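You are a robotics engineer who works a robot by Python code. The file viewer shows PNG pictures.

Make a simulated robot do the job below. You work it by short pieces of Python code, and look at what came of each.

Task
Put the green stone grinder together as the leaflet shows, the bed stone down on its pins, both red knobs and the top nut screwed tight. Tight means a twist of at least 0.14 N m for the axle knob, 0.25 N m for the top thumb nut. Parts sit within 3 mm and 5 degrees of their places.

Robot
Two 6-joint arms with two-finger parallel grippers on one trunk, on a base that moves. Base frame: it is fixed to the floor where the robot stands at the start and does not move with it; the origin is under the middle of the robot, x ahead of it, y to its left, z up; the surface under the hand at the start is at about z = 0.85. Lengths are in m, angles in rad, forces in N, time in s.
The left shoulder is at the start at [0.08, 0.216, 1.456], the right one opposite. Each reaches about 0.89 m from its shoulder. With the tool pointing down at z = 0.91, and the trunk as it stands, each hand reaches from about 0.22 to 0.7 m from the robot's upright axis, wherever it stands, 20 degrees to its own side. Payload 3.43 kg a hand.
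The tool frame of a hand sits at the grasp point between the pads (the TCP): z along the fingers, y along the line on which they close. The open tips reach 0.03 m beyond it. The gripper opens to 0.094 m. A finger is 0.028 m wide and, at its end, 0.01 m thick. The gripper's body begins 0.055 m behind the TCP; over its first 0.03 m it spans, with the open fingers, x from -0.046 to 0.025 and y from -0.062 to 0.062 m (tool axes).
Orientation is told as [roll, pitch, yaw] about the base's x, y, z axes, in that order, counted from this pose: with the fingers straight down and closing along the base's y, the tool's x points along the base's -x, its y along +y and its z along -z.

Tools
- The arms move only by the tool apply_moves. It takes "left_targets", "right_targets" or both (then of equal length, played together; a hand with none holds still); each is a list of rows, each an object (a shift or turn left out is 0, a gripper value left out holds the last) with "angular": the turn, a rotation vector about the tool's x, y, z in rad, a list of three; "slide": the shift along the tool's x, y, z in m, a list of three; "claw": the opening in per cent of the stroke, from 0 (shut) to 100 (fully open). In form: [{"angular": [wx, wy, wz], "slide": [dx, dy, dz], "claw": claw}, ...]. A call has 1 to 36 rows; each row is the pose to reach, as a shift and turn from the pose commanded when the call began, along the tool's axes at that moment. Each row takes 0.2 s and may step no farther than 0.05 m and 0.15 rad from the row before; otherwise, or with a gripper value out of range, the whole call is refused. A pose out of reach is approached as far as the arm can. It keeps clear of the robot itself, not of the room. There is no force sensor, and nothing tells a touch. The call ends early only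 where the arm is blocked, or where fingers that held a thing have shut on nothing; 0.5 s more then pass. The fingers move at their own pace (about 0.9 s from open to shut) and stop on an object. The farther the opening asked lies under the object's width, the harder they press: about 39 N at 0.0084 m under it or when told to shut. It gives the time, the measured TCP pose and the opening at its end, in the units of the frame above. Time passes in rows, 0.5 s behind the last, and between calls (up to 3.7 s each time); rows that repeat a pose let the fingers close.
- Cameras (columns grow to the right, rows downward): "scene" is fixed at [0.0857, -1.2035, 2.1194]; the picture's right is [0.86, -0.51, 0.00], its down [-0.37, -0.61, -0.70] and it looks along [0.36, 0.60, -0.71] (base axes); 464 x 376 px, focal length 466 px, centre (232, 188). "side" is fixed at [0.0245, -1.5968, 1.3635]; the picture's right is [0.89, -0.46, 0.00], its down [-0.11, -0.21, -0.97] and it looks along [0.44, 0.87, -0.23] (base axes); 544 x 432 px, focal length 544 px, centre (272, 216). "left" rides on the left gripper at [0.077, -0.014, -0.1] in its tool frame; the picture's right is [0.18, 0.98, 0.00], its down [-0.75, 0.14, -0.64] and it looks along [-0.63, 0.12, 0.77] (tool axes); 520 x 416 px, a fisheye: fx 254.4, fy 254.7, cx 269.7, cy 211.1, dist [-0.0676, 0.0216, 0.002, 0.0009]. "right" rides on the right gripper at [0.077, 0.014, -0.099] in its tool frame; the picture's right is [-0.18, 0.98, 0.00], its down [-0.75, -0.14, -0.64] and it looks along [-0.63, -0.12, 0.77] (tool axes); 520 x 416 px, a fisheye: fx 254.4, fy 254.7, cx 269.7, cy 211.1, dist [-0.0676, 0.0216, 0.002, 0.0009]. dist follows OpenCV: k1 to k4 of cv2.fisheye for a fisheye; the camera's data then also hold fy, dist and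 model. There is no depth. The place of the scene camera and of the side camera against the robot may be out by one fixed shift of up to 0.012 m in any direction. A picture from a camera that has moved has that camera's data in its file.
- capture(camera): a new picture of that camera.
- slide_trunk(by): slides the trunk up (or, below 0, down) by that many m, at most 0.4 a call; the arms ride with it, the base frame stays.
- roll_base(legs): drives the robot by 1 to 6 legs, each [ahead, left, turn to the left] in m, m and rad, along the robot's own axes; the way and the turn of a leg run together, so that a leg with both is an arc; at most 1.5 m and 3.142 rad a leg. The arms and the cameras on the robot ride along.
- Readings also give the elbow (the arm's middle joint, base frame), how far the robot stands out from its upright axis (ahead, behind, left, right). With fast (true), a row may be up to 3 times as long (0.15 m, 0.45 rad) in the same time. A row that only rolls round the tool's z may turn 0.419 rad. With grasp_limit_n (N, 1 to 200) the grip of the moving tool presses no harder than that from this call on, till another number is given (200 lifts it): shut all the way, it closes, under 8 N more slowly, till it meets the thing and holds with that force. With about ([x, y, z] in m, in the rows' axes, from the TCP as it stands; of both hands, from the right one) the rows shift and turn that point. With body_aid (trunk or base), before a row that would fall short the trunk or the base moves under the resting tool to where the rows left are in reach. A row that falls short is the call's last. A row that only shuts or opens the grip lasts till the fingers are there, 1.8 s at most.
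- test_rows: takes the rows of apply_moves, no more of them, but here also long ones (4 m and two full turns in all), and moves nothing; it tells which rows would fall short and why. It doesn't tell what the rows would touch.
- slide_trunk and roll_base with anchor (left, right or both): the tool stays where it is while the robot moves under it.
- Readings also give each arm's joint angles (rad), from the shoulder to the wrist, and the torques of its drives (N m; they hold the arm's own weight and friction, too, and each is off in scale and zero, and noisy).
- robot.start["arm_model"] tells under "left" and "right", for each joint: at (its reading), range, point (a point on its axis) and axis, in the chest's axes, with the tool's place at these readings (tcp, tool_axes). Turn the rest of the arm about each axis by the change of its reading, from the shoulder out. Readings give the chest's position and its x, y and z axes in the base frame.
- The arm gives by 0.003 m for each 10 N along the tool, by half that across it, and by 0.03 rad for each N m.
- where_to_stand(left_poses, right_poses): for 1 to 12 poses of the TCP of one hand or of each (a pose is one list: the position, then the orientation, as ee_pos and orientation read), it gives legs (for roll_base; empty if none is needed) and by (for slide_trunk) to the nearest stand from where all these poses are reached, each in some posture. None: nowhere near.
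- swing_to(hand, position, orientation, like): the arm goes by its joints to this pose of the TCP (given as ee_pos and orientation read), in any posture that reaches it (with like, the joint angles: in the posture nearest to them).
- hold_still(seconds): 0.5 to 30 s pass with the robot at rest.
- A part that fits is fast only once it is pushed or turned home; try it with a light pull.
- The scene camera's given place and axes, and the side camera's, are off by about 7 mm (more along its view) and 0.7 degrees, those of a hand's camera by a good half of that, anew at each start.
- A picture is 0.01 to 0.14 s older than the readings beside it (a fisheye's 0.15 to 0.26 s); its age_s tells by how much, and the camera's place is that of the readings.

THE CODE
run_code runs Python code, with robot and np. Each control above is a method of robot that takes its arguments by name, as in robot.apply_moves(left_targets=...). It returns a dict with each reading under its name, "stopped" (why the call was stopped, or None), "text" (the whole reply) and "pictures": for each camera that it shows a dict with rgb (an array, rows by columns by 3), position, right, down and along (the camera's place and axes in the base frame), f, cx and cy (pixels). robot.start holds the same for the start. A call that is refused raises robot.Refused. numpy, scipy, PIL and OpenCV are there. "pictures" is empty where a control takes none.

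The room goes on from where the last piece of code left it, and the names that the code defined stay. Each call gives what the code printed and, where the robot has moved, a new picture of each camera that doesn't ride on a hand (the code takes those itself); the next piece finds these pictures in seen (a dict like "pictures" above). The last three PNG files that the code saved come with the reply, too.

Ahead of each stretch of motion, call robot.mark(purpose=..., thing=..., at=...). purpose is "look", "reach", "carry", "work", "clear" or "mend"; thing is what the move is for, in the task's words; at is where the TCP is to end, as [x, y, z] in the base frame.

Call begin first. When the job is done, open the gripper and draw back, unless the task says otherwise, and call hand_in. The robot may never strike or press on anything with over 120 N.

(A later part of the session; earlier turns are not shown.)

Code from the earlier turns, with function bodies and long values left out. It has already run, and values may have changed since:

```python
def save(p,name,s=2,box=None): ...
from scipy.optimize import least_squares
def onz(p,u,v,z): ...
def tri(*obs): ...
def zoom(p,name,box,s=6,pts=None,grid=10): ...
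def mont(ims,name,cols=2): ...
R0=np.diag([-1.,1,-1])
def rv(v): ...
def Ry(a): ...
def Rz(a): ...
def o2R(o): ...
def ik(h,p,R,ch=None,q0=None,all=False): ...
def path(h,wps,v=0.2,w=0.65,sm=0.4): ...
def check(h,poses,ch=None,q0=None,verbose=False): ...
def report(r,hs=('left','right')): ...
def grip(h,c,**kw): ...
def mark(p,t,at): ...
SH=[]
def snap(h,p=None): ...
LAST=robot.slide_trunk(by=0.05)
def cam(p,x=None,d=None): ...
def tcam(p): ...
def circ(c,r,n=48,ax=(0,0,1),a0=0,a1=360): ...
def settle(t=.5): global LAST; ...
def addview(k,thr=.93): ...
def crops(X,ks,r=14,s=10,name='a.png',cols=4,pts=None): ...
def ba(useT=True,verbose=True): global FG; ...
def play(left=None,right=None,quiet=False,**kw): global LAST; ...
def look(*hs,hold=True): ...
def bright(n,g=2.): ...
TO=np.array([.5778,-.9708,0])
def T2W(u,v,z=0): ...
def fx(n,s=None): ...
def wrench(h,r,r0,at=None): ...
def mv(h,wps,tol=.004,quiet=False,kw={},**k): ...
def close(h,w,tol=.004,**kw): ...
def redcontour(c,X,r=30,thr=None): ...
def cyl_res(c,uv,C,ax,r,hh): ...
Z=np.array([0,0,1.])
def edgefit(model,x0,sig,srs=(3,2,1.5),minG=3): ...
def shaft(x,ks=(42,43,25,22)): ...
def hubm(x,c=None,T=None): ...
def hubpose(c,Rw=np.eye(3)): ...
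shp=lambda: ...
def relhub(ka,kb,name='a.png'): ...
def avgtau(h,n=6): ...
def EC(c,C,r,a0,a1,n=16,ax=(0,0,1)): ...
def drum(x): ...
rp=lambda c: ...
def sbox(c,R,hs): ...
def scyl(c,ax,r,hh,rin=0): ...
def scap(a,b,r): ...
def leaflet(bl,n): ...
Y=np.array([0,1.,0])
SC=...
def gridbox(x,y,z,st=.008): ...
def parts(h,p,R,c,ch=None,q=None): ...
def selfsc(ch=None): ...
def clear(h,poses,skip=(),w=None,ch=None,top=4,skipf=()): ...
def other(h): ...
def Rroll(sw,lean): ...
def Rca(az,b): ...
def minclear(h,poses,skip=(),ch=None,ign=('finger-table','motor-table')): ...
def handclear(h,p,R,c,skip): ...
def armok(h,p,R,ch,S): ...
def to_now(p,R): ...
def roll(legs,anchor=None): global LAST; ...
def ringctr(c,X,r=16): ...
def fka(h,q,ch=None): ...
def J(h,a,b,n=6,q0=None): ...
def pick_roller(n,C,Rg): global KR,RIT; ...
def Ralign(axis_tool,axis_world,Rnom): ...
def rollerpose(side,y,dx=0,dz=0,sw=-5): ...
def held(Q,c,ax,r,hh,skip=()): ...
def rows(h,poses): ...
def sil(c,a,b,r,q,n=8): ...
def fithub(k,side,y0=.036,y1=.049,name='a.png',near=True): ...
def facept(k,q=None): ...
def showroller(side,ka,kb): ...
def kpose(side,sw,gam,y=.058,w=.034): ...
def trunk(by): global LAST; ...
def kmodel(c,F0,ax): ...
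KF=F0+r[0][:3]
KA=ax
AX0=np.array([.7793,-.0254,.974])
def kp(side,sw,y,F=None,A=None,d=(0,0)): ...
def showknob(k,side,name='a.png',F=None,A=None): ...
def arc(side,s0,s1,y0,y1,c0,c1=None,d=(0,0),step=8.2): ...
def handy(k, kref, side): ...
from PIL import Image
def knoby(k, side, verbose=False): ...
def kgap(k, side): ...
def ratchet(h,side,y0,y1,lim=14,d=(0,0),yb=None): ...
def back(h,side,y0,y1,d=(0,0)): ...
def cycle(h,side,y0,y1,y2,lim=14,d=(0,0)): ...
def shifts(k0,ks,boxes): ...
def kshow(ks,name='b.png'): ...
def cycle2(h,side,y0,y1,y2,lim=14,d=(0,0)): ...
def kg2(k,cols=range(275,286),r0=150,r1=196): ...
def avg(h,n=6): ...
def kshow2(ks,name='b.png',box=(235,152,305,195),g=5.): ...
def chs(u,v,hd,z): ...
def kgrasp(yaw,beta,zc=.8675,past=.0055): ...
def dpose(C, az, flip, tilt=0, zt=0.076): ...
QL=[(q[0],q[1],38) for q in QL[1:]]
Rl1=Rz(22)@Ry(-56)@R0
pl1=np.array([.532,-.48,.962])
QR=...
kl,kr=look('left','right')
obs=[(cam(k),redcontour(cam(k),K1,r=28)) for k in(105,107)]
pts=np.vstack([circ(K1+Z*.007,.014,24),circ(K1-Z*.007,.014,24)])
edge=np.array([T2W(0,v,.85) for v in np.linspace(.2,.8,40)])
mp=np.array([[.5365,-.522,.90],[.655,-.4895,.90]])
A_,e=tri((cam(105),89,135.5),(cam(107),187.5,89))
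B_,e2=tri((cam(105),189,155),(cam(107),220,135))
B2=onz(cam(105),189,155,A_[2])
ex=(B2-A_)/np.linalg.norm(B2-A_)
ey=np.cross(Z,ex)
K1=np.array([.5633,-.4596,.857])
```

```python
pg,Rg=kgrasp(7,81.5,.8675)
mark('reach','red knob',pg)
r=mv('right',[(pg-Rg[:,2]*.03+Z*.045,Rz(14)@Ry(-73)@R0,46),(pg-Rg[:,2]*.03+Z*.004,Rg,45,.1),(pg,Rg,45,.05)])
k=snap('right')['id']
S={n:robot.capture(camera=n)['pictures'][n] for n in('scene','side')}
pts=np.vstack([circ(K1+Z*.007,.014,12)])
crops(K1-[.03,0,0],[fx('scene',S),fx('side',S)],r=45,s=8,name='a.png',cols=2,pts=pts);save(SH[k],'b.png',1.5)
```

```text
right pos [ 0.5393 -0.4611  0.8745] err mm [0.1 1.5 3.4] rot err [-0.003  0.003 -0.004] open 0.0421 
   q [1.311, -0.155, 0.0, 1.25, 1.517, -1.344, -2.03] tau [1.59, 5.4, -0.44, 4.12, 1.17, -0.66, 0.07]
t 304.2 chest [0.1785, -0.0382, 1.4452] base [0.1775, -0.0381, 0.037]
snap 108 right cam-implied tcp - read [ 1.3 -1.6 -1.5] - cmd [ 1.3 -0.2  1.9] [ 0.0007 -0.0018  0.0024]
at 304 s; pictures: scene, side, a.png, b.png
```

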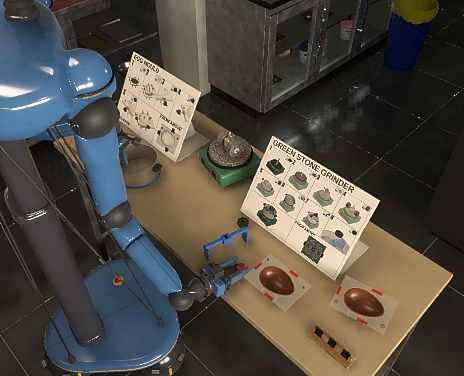

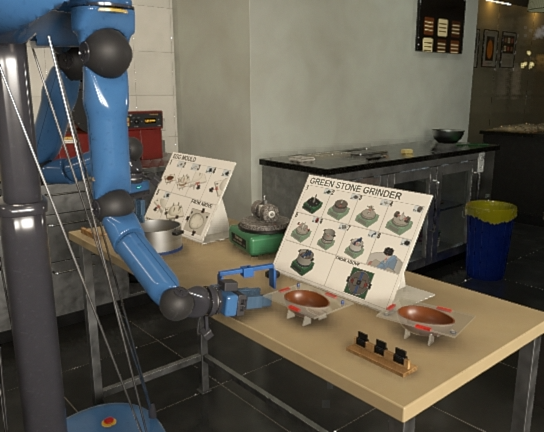

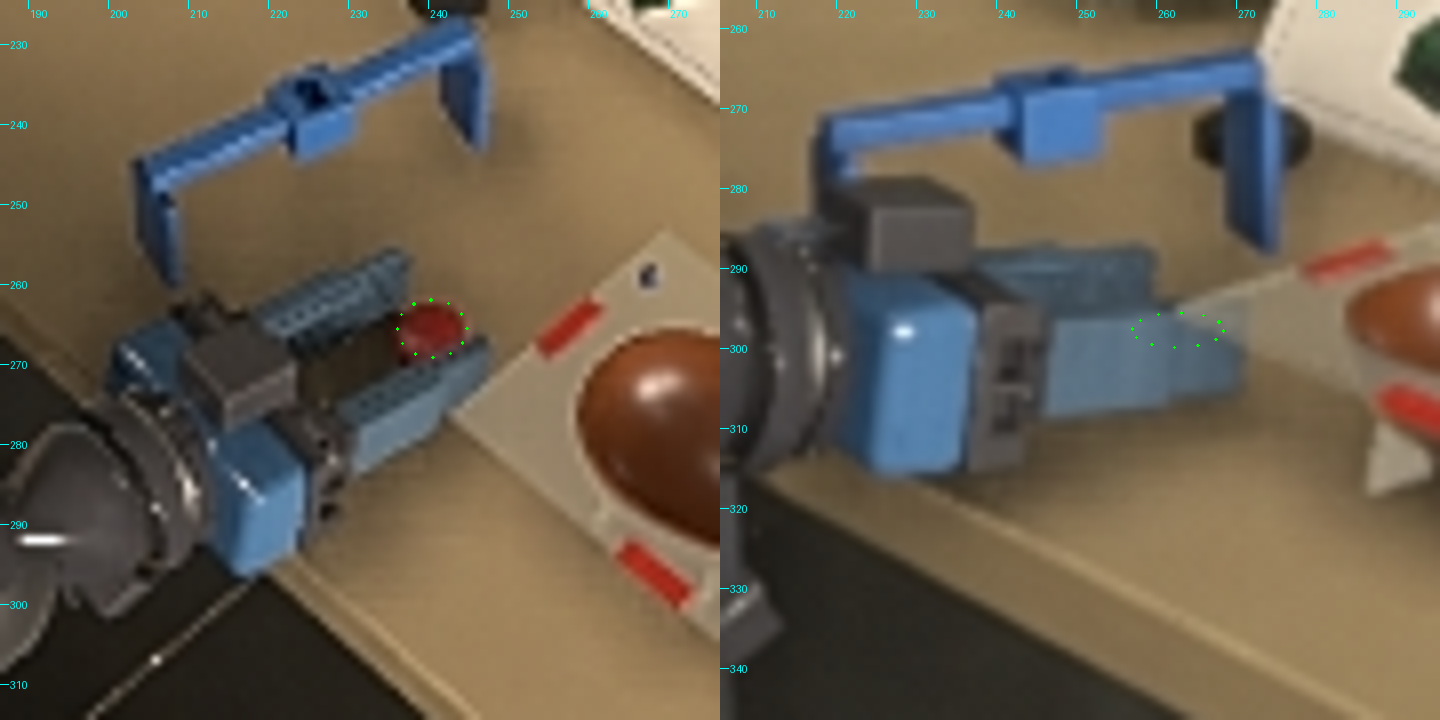

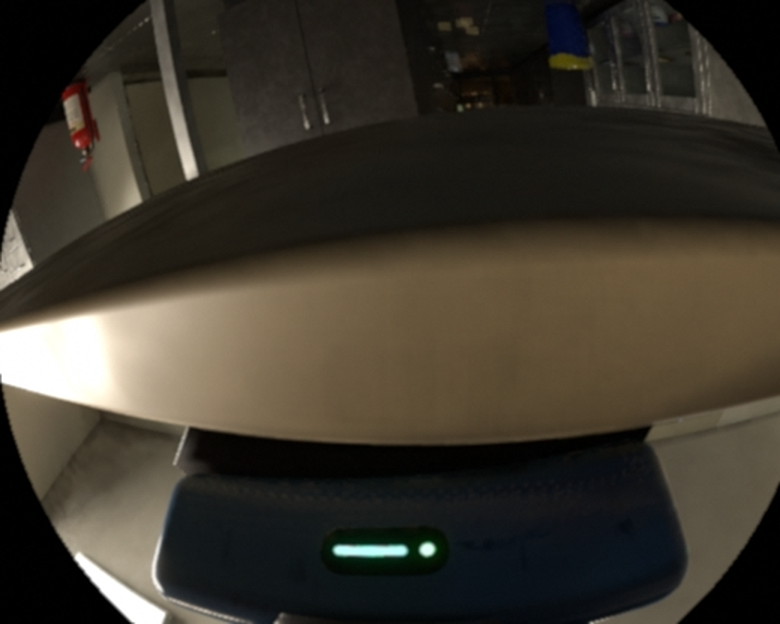

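```python
settle();report(LAST,['right']);k=snap('right')['id'];print(cam(k)['T'][0]-pg)
t,R=cam(k)['T'];S={n:robot.capture(camera=n)['pictures'][n] for n in('scene','side')}
pts=np.array([t+R@[x,y,z] for x in(-.014,.014) for y in(-.031,.021) for z in(.03,0,-.03)])
crops(K1-[.02,0,0],[fx('scene',S),fx('side',S)],r=24,s=14,name='a.png',cols=2,pts=pts)
```

```text
right pos [ 0.539  -0.4612  0.8744] err mm [-0.2  1.4  3.3] rot err [-0.003  0.003 -0.004] open 0.0421 
   q [1.311, -0.155, 0.0, 1.248, 1.515, -1.346, -2.03] tau [1.51, 4.53, -0.87, 3.88, 1.09, -0.68, 0.18]
t 304.7 chest [0.1785, -0.0382, 1.4452] base [0.1775, -0.0381, 0.037]
snap 109 right cam-implied tcp - read [ 1.4 -1.6 -1.5] - cmd [ 1.1 -0.3  1.7] [ 0.0006 -0.0015  0.0023]
[0.0004 0.0005 0.0025]
at 305 s; pictures: scene, side, a.png
```

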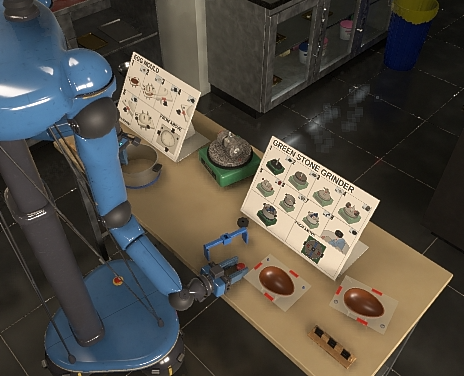

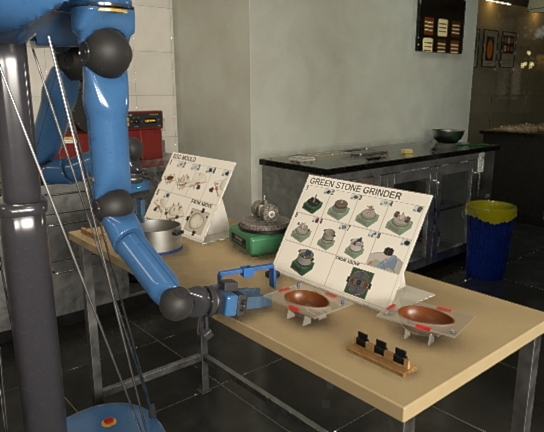

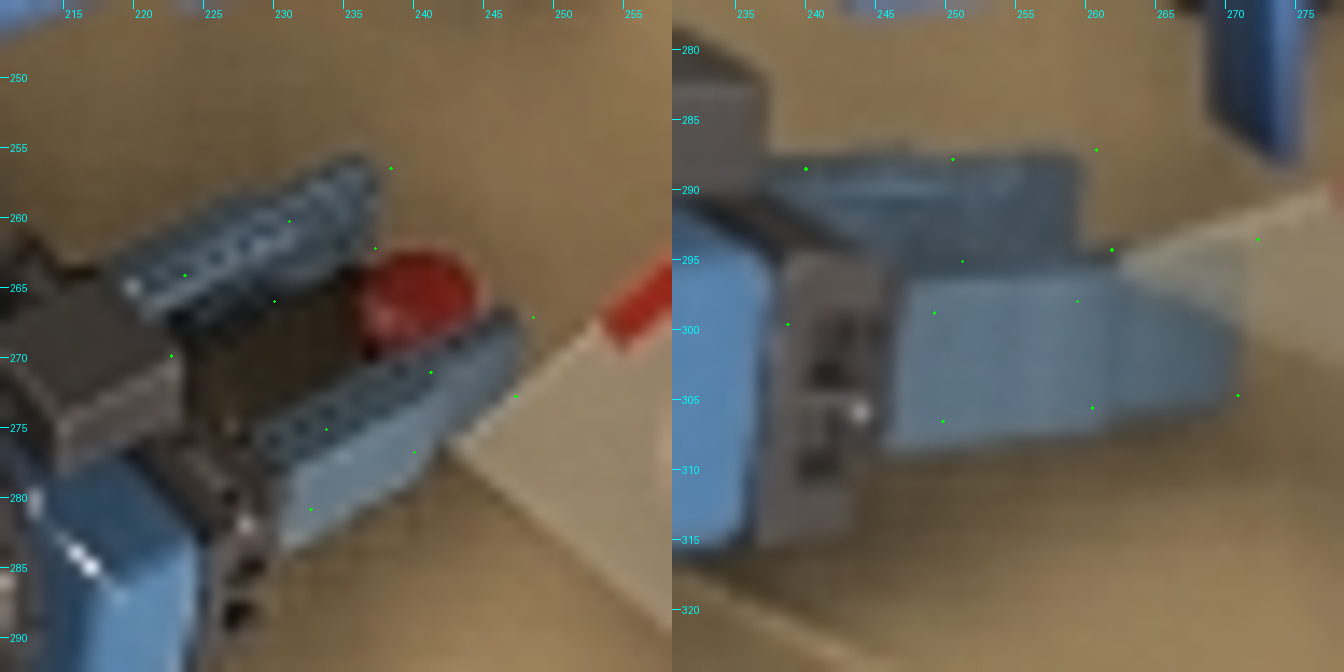

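```python
p=pg+Rg[:,2]*.0018
play(right=[(p,Rg,45)],quiet=True,grasp_limit_n=200)
r=close('right',.0274,tol=.003);Rk=o2R(r['right_orientation']);kc=snap('right')['id'];tk,Rk=cam(kc)['T']
KFL,KAL=KF,KA;KA1=Rk.T@-Z;KF1=Rk.T@(K1-Z*.007-tk);print(KF1,KA1,KFL,KAL)
SC.pop('knob1')
pl2=np.array([.53,-.472,.955]);Rl2=Rz(18)@Ry(-60)@R0
W=[(p-Rg[:,2]*.004+Z*.012,Rg,0,.06),(pg-Rg[:,2]*.015+Z*.05,Rz(14)@Ry(-73)@R0,0),(pl1+[0,.003,0],Rl1,0)]
Q=path('right',W);print(check('right',Q),clear('right',Q,w=.0274,top=6))
```

```text
right pos [ 0.5406 -0.4625  0.8705] err mm [-0.4 -0.2 -0.4] rot err [-0.002  0.003 -0.002] open 0.0259 
   q [1.306, -0.154, 0.0, 1.246, 1.518, -1.339, -2.032] tau [1.09, 4.96, -0.74, 4.38, 1.16, -0.7, 0.16]
t 306.6 chest [0.1785, -0.0382, 1.4452] base [0.1775, -0.0381, 0.037]
snap 110 right cam-implied tcp - read [0.6 0.6 0.4] - cmd [0.2 0.5 0. ] [ 0.0026 -0.0001 -0.0012]
[ 0.017  -0.0001  0.0254] [0.9885 0.0002 0.151 ] [0.0172 0.0001 0.0245] [ 0.9975 -0.0034  0.0704]
(np.float64(0.358), np.float64(0.13), array([ 1.2499, -0.1296,  0.    ,  1.8022,  0.9815, -1.6493, -1.5011])) finger-table 5@0, body-table 7@0, cam-table 17@0, elbow-rodD 19@3, finger-mould 21@0, upper-rodD 23@3
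at 307 s; pictures: scene, side
```

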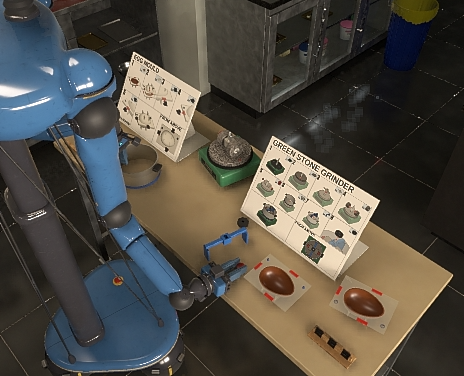

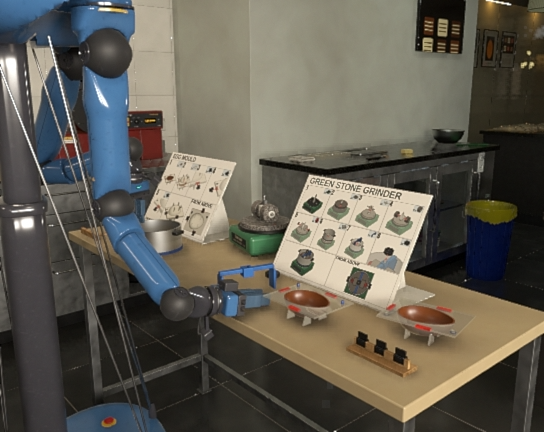

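```python
KF,KA=KF1.copy(),KA1.copy();other('right')
for sw in(-75,-70,-60,-45,-25,0,20,25,30):
    p_,R_=kp(-1,sw,.05);print(sw,p_,[(np.round(q,2).tolist(),round(float(m),2)) for q,m in ik('right',p_,R_,all=True)][0],clear('right',[(p_,R_,35)],top=4),'|',clear('right',[(*kp(-1,sw,.075),28)],top=2))
```

```text
-75 [ 0.7575 -0.0961  0.9799] ([-0.36, -0.09, 0.0, 1.62, -0.8, -0.32, 2.45], 0.55) finger-stone 2@0, finger-rollerR 3@0, finger-axle 11@0, body-base 12@0 | finger-stone 6@0, body-base 14@0
-70 [ 0.7581 -0.0961  0.9818] ([-0.35, -0.08, 0.0, 1.67, -0.54, -0.43, 2.2], 0.8) finger-stone 2@0, finger-rollerR 3@0, finger-axle 11@0, finger-plate 18@0 | finger-stone 6@0, finger-axle 18@0
-60 [ 0.7598 -0.0961  0.9854] ([-0.33, -0.04, 0.0, 1.74, -0.27, -0.68, 1.97], 0.82) finger-stone 2@0, finger-rollerR 3@0, finger-axle 11@0, finger-plate 19@0 | finger-stone 7@0, finger-axle 18@0
-45 [ 0.7634 -0.0961  0.99  ] ([-0.3, 0.06, 0.0, 1.78, -0.1, -1.05, 1.86], 0.79) finger-rollerR 3@0, finger-stone 4@0, finger-axle 11@0, finger-plate 21@0 | finger-stone 9@0, finger-axle 18@0
-25 [ 0.7699 -0.0961  0.9945] ([-0.25, 0.25, 0.0, 1.67, 0.03, -1.46, 1.83], 0.54) finger-rollerR 3@0, finger-stone 10@0, finger-axle 11@0, finger-plate 27@0 | finger-stone 15@0, finger-axle 18@0
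0 [ 0.7794 -0.0961  0.9966] ([-0.2, 0.52, 0.0, 1.32, 0.15, -1.81, 1.85], 0.2) finger-rollerR 3@0, finger-axle 11@0, finger-stone 20@0, finger-plate 37@0 | finger-axle 17@0, finger-stone 24@0
20 [ 0.7871 -0.0961  0.9952] ([-0.17, 0.8, 0.0, 0.79, 0.23, -1.89, 1.84], 0.12) finger-rollerR 3@0, finger-axle 10@0, finger-stone 12@0, finger-plate 28@0 | finger-stone 17@0, finger-axle 17@0
25 [ 0.7889 -0.0961  0.9944] ([-0.16, 0.92, 0.0, 0.52, 0.24, -1.84, 1.82], 0.04) finger-rollerR 3@0, finger-stone 10@0, finger-axle 10@0, finger-plate 26@0 | finger-stone 15@0, finger-axle 17@0
30 [ 0.7907 -0.0961  0.9935] ([-0.16, 1.06, 0.0, 0.22, 0.25, -1.76, 1.79], -0.06) finger-rollerR 3@0, finger-stone 9@0, finger-axle 10@0, finger-plate 25@0 | finger-stone 13@0, finger-axle 17@0
at 307 s; pictures: none, as the robot has not moved
```

```python
pf,Rf=kp(-1,-35,.088,d=(.001,0))
W2=W[:2]+[([.535,-.475,.96],Rz(20)@Ry(-56)@R0,0),([.595,-.44,.99],Rz(-5)@Ry(-30)@R0,0),([.63,-.30,1.01],Ry(-25)@Rz(-45)@R0,0),([.69,-.17,1.02],Ry(-30)@Rz(-80)@Ry(-6)@R0,0),(pf+[-.025,0,.015],Rf,0),(pf,Rf,0,.1)]
Q=path('right',W2);print(len(Q),check('right',Q),clear('right',Q,w=.026,top=9));print(held(Q[2:],KF-KA*.007,KA,.014,.007))
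```

```text
27 (np.float64(0.366), np.float64(0.21), array([-0.182 ,  0.1257,  0.    ,  1.7757,  0.0253, -1.2748,  1.7419])) finger-table 5@0, body-table 7@0, elbow-rodD 15@8, finger-stone 17@26, cam-table 17@0, upper-rodD 19@8, finger-mould 22@0, cyl-table 27@0, body-scraper 28@0
stone 18@24, axle 26@23, table 31@0, plate 32@24, mould 37@1
at 307 s; pictures: none, as the robot has not moved
```

```python
mark('carry','red knob',pf);r=mv('right',W2)
k=look('right');SH[k]['sw']=-35;SH[k]['rgb']=avg('right').astype(np.uint8)
save(SH[k],'b.png',2);showknob(k,-1,'a.png');Image.open('a.png').save('c.png')
```

```text
right pos [ 0.7675 -0.1346  0.993 ] err mm [ 0.1 -0.5  0.5] rot err [0.003 0.002 0.001] open 0.0257 
   q [-0.182, 0.127, 0.0, 1.773, 0.03, -1.272, 1.74] tau [1.45, 11.09, -0.78, 5.79, 0.09, 0.65, 0.13]
t 312.2 chest [0.1787, -0.0382, 1.4452] base [0.1775, -0.0381, 0.037]
snap 111 right cam-implied tcp - read [1.  0.4 0.4] - cmd [0.7 0.  1. ] [-0.0006 -0.0006  0.002 ]
 view 111 n 0 tcp [ 0.7676 -0.1343  0.9933] -cmd mm [ 0.2 -0.2  0.8] rot [0.0007 0.0011 0.0023]
face [  1.1 -88.2   0.8] axis [-0.0023  1.      0.0007]
at 313 s; pictures: scene, side, b.png, a.png, c.png
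```

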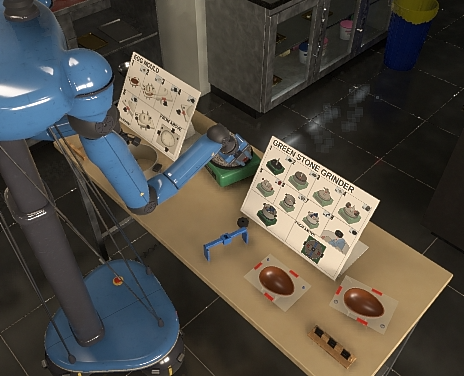

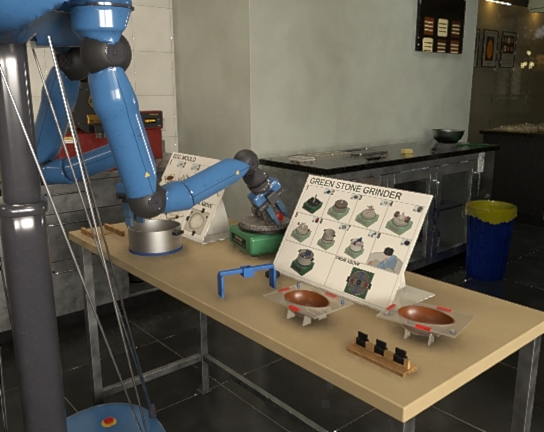

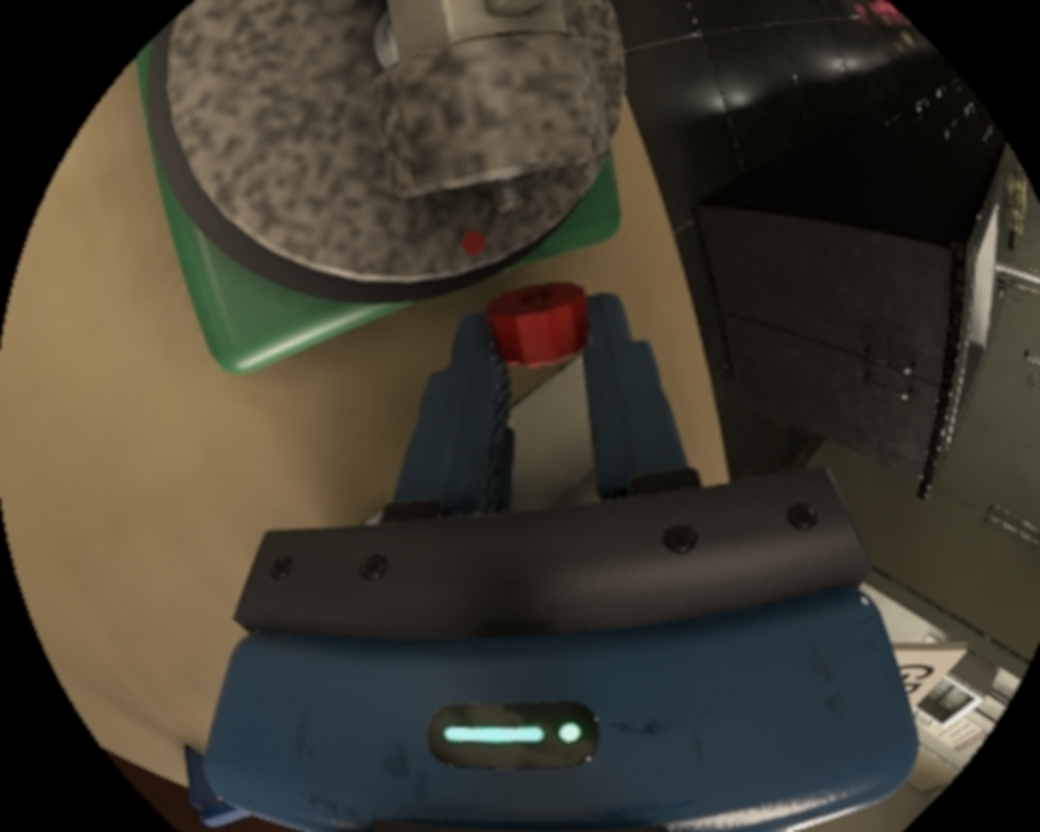

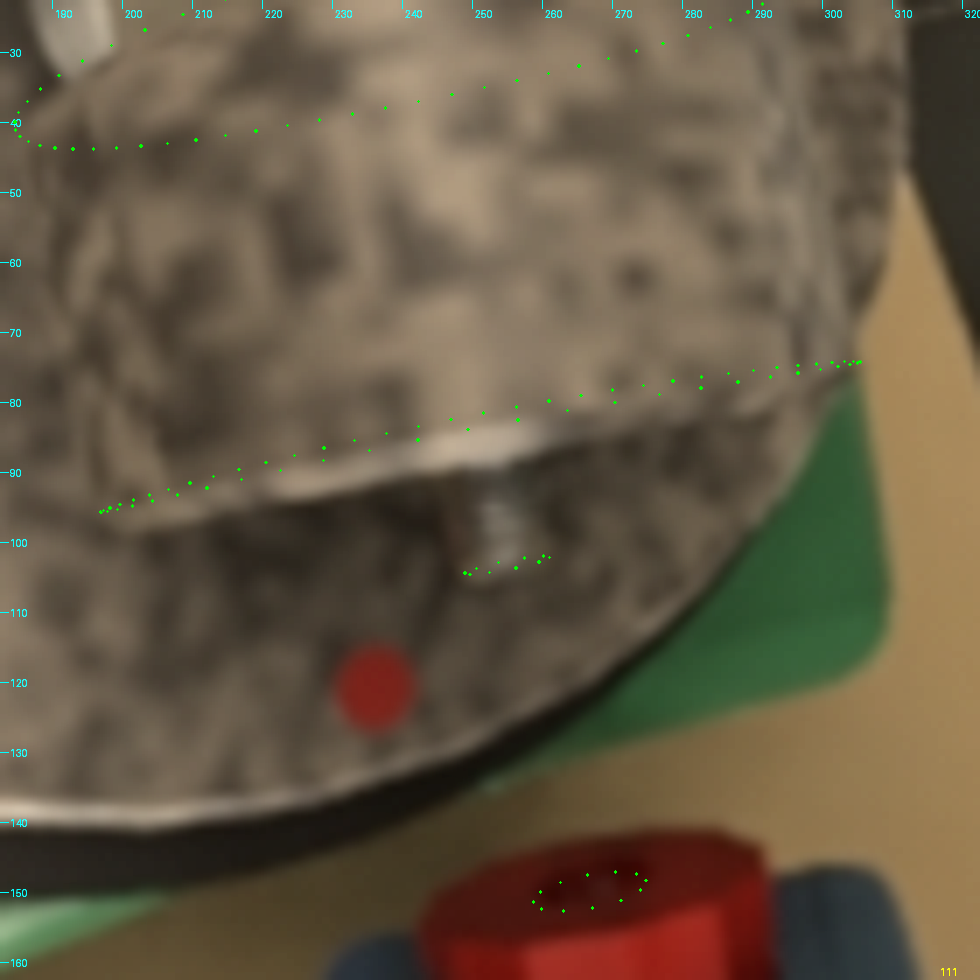

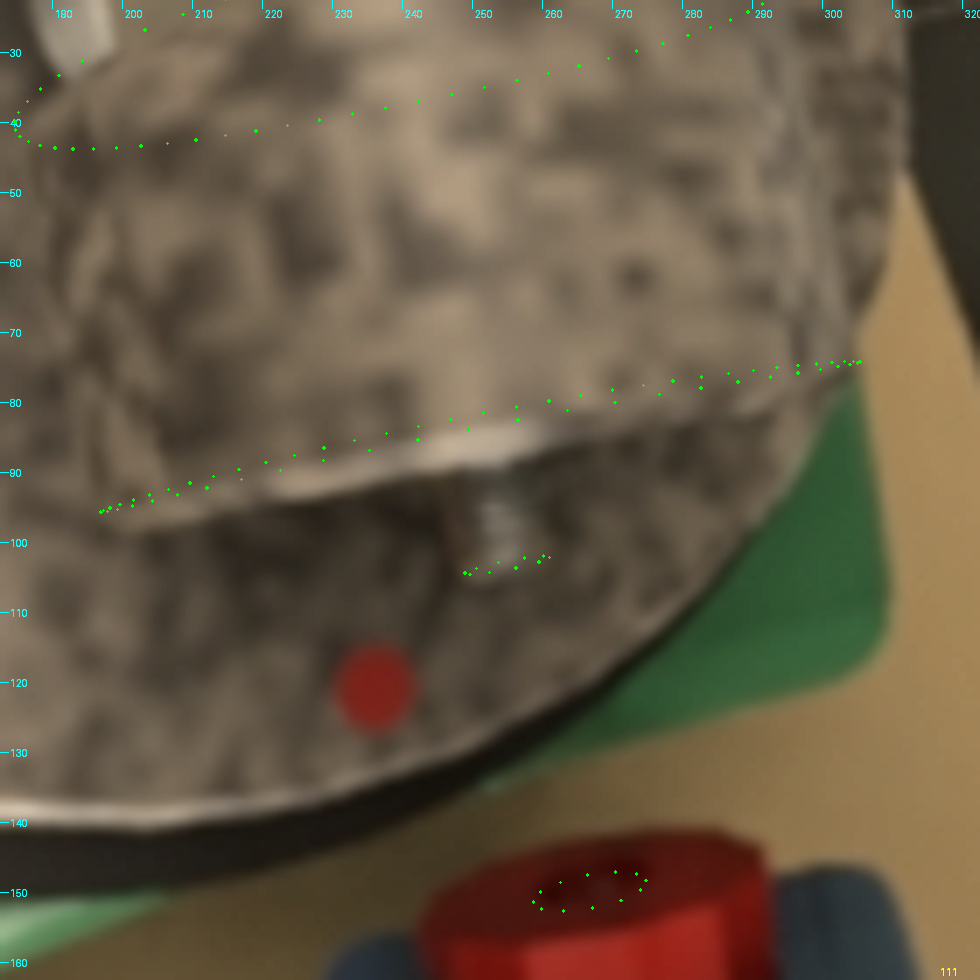

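```python
c=tcam(111)
def km(x):
    F=KF1+x[:3];A=rv([0,x[4],x[5]])@KA1
    return [EC(c,F,x[3],-70,70,16,A),EC(c,F,x[3],115,245,16,A),EC(c,F-A*x[6],x[3],120,240,16,A)]
x,sd,rms,n=edgefit(km,[0,0,0,.0136,0,0,.014],[.002,.001,.002,.0002,.02,.02,.0003]);print(np.round(x*1e3,2),np.round(sd*1e3,2),rms,n)
pts=np.vstack([X for _,X,_ in km(x)]+[circ(KF1+x[:3],.0046,12,KA1)])
im1=zoom(c,None,(232,132,302,192),11,pts=pts,grid=5);im2=zoom(c,None,(232,132,302,192),11,grid=5);mont([im1,im2],'a.png');bright('a.png',1.7)
im=zoom(cam(111),None,(232,78,282,118),14,grid=5,pts=circ(AX0-Y*.0605,.0035,10,Y));im.save('b.png');bright('b.png',2)
```

```text
[ 0.74  0.24  0.21 13.63  0.8  -0.82 13.98] [0.64 0.22 1.32 0.17 7.17 7.55 0.21] 0.38 [16, 14, 12]
at 313 s; pictures: a.png, b.png
```

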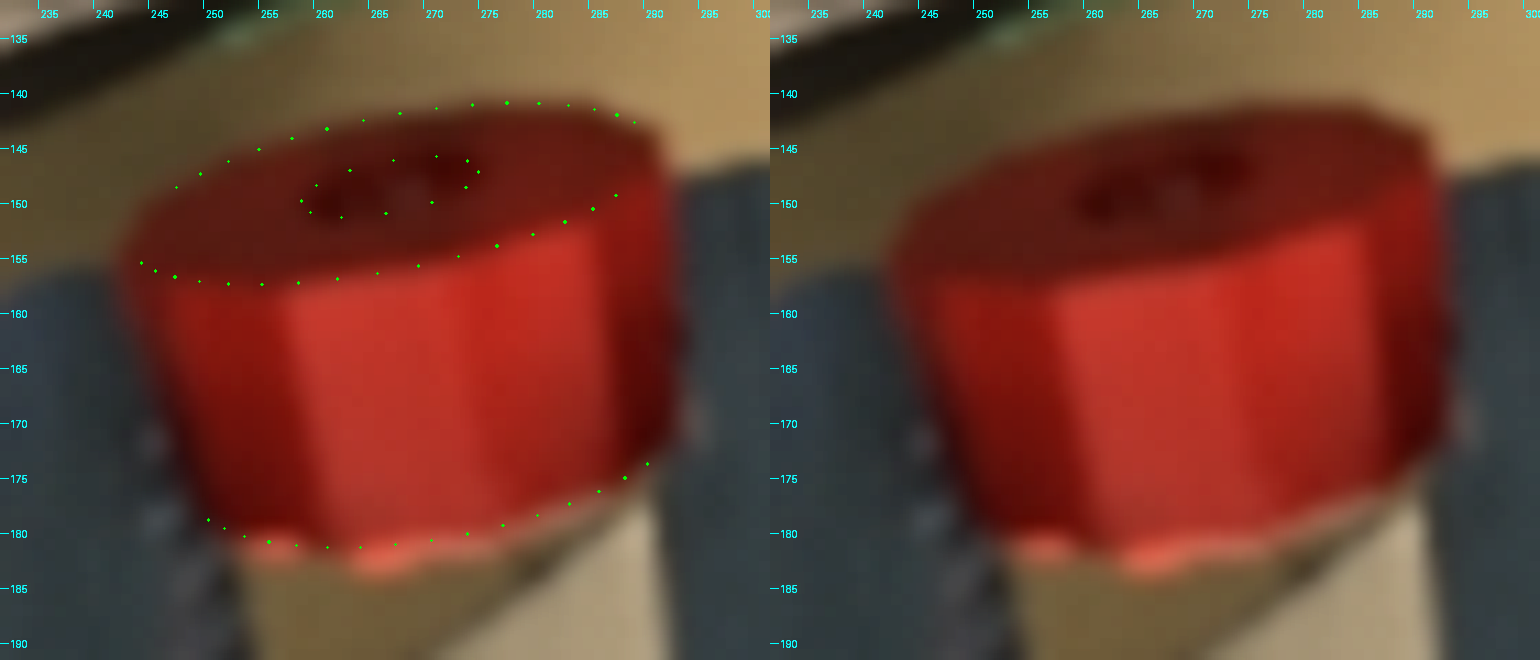

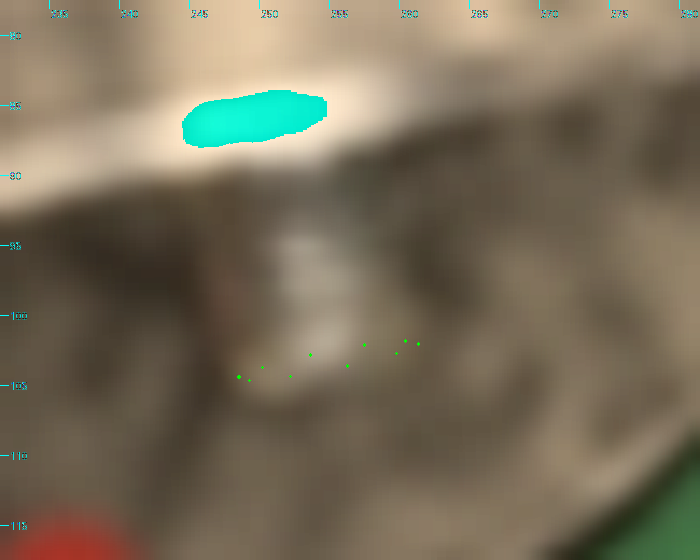

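```python
def bright(n,g=2.): Image.fromarray(np.clip(np.asarray(Image.open(n)).astype(float)*g,0,255).astype(np.uint8)).save(n)
KF=KF1+x[:3]
Q=arc(-1,-35,-70,.088,.066,0,d=(.0003,0));print(clear('right',Q,w=.026))
mark('carry','red knob',kp(-1,-70,.055)[0]);r=play(right=Q)
k=look('right');SH[k]['sw']=-70;SH[k]['rgb']=avg('right').astype(np.uint8);rfree=LAST
showknob(k,-1,'a.png');save(SH[k],'b.png',2)
```

```text
finger-stone 6@5, finger-axle 11@5, finger-rollerR 20@5, body-base 21@5
right pos [ 0.7583 -0.114   0.9831] err mm [ 0.  -1.1  1.5] rot err [-0.     0.004 -0.006] open 0.0257 
   q [-0.305, -0.096, 0.0, 1.689, -0.449, -0.415, 2.107] tau [1.42, 8.21, -0.85, 6.48, -0.12, 0.91, 0.19]
t 314.8 chest [0.1784, -0.0381, 1.4452] base [0.1775, -0.0381, 0.037]
snap 112 right cam-implied tcp - read [ 0.5  0.  -0.8] - cmd [ 0.5 -1.1  0.7] [-0.0001 -0.0006 -0.0034]
 view 112 n 0 tcp [ 0.7585 -0.114   0.9827] -cmd mm [ 0.3 -1.1  1.1] rot [-0.0001  0.0041 -0.0073]
face [  0.7 -67.3   1. ] axis [ 0.0073  1.     -0.0001]
at 315 s; pictures: scene, side, a.png, b.png
```

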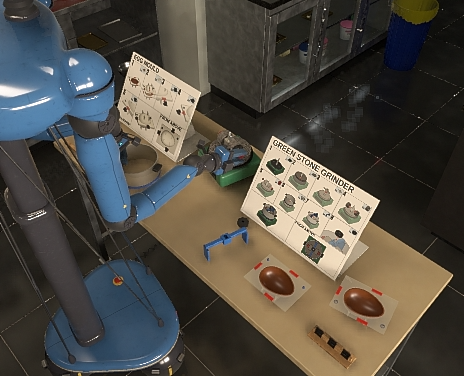

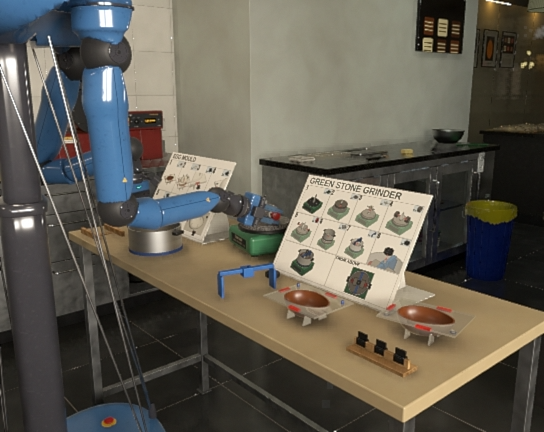

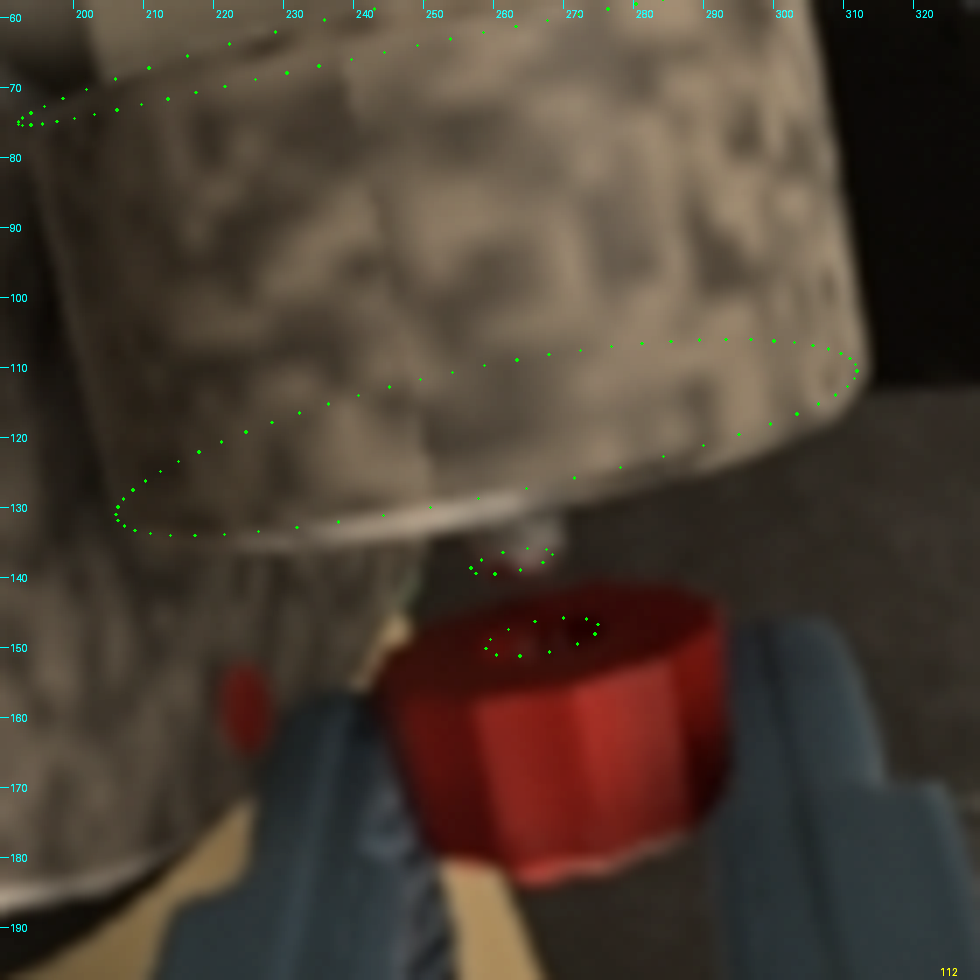

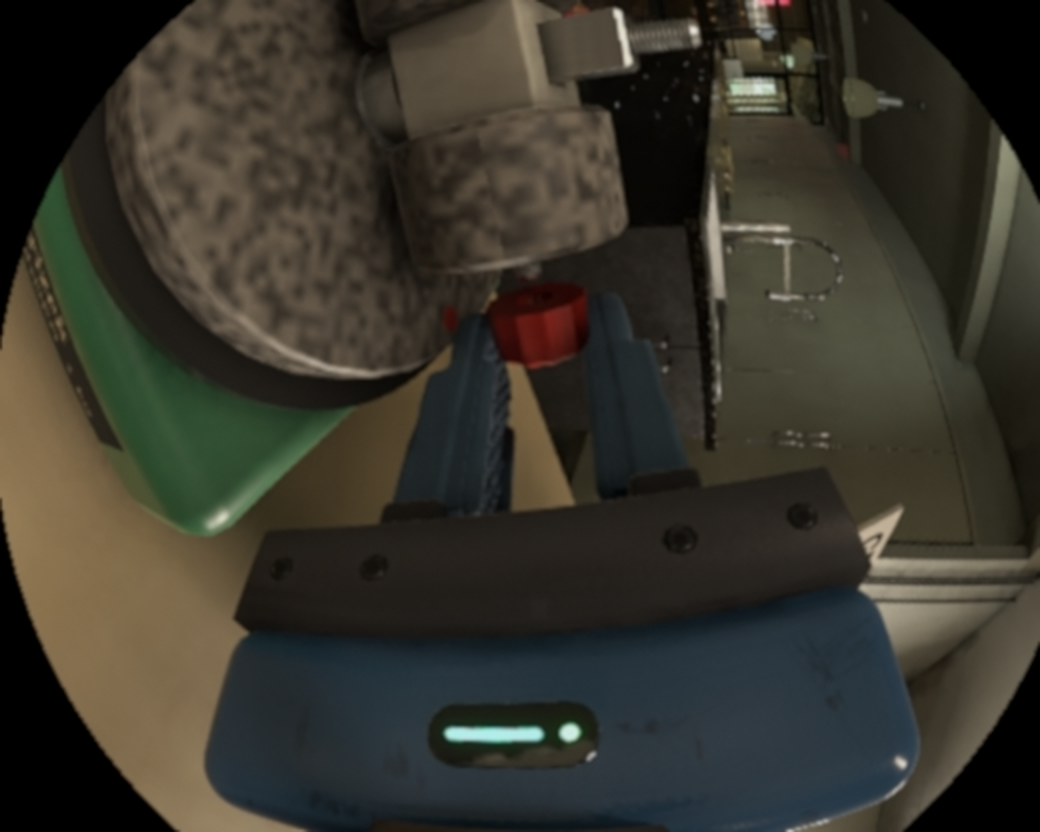

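```python
d=(0.0,-.0005)
Q=[(*kp(-1,-70,y,d=d),0) for y in(.064,.061,.058,.0555,.0535)]
r=play(right=Q)
k=look('right');SH[k]['sw']=-70;SH[k]['rgb']=avg('right').astype(np.uint8)
print(wrench('right',LAST,rfree),LAST['chest position'])
showknob(k,-1,'a.png');kins=k
```

```text
right pos [ 0.7574 -0.1033  0.9812] err mm [-0.6 -2.9  0.1] rot err [0.    0.002 0.   ] open 0.0257 
   q [-0.335, -0.086, 0.0, 1.679, -0.499, -0.422, 2.161] tau [0.88, 8.34, -0.76, 4.77, 0.05, 0.81, 0.17]
t 316.5 chest [0.1782, -0.0381, 1.4452] base [0.1775, -0.0381, 0.037]
snap 113 right cam-implied tcp - read [1.3 1.4 1.2] - cmd [ 0.7 -1.5  1.2] [-0.0012  0.0011 -0.001 ]
 view 113 n 0 tcp [ 0.758  -0.1026  0.9817] -cmd mm [ 0.1 -2.2  0.6] rot [0.0017 0.0023 0.0007]
(array([ 0.5374, -1.8225,  3.1548]), array([0.1323, 0.1834, 0.2673])) [0.1784, -0.038, 1.4466]
face [  0.  -55.7   0.1] axis [-0.0007  1.      0.0017]
at 317 s; pictures: scene, side, a.png
```

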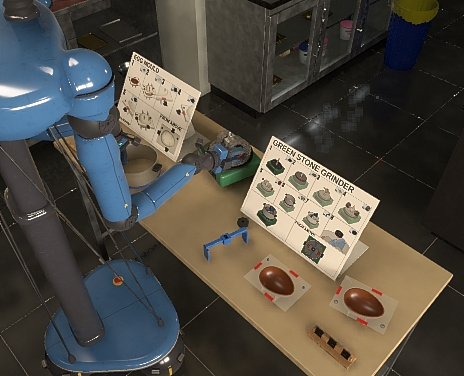

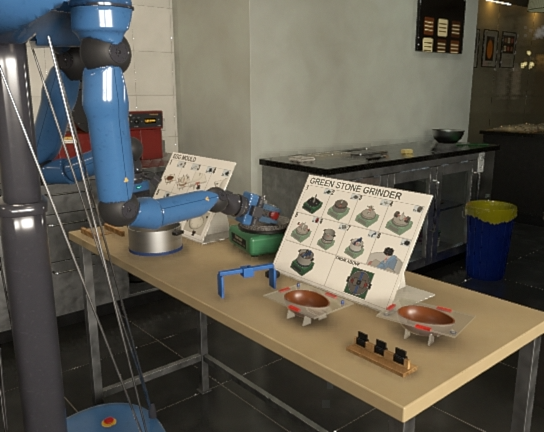

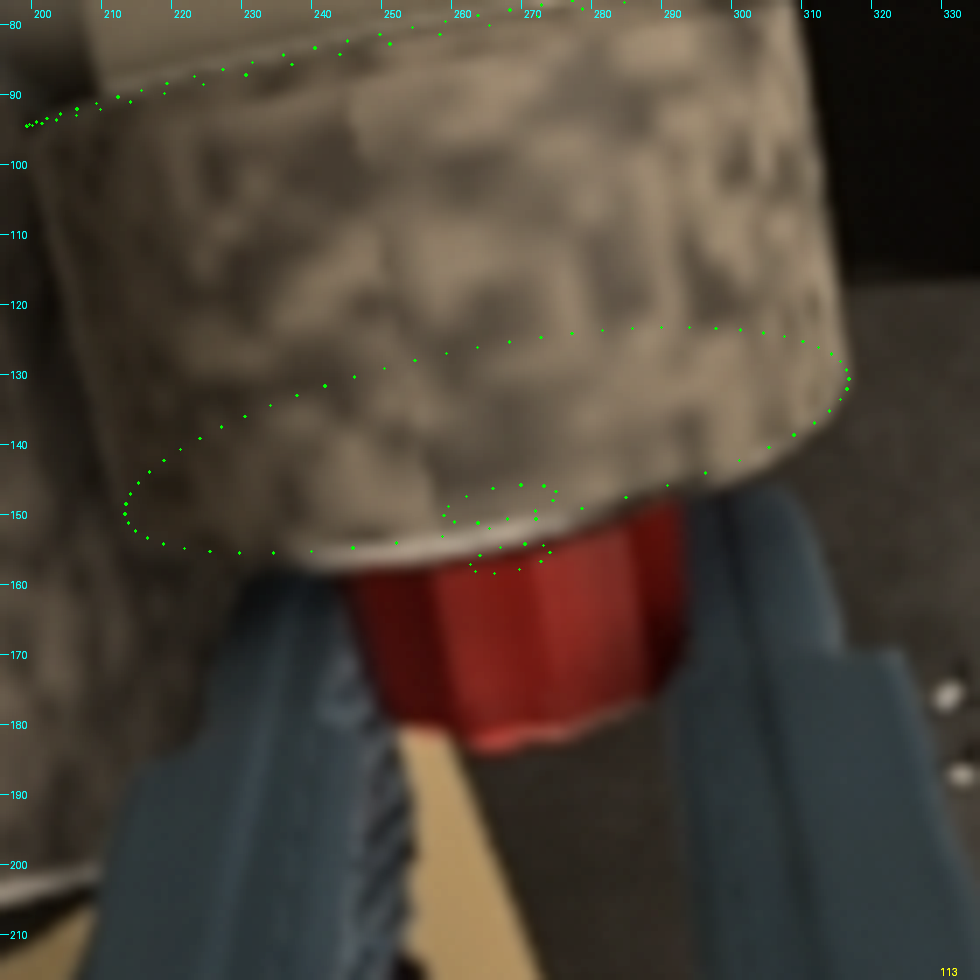

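```python
Q=arc(-1,-70,20,.0525,.0525,0,d=(0,-.0002))
mark('work','red knob',Q[-1][0]);r=play(right=Q)
k1=look('right');SH[k1]['sw']=20;r1=LAST;showknob(k1,-1,'a.png')
r=play(right=[(*kp(-1,20,y,d=(0,-.0002)),0) for y in(.0555,.0575)])
k2=look('right');SH[k2]['sw']=20
print(handy(k2,k1,-1),wrench('right',LAST,r1));showknob(k2,-1,'b.png')
```

```text
right pos [ 0.7868 -0.1024  0.9953] err mm [-0.1 -3.   0.2] rot err [-0.003  0.007  0.003] open 0.0257 
   q [-0.164, 0.799, 0.0, 0.782, 0.223, -1.895, 1.833] tau [-1.05, 20.43, -0.41, 4.45, 1.0, -0.26, 0.18]
t 319.8 chest [0.1788, -0.0398, 1.4455] base [0.1775, -0.0381, 0.037]
snap 114 right cam-implied tcp - read [1.9 1.5 0.2] - cmd [ 1.6 -1.5  0.5] [-0.0006  0.0002  0.0008]
 view 114 n 0 tcp [ 0.7876 -0.1016  0.9955] -cmd mm [ 0.7 -2.3  0.4] rot [-0.0055  0.0056  0.0039]
face [  0.5 -54.9   0.1] axis [-0.0039  1.     -0.0055]
right pos [ 0.7879 -0.1028  0.996 ] err mm [1.  1.6 0.9] rot err [-0.002  0.003  0.005] open 0.0257 
   q [-0.159, 0.798, 0.0, 0.782, 0.227, -1.894, 1.826] tau [4.07, 20.98, -0.84, 4.67, -0.65, -0.56, 0.12]
t 320.9 chest [0.1793, -0.0365, 1.4451] base [0.1774, -0.0379, 0.039]
snap 115 right cam-implied tcp - read [ 0.8 -0.3 -0.5] - cmd [1.7 1.3 0.4] [ 0.0007  0.0022 -0.0008]
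 view 115 n 0 tcp [ 0.7882 -0.1029  0.9958] -cmd mm [1.3 1.4 0.6] rot [-0.002   0.0044  0.0048]
(np.float64(0.0), np.float64(0.0), 1.0) (array([-5.6139,  8.5462, -0.0106]), array([ 0.4076, -0.6441, -0.168 ]))
face [  1.1 -56.2   0.4] axis [-0.0048  1.     -0.0019]
at 321 s; pictures: scene, side, a.png, b.png
```

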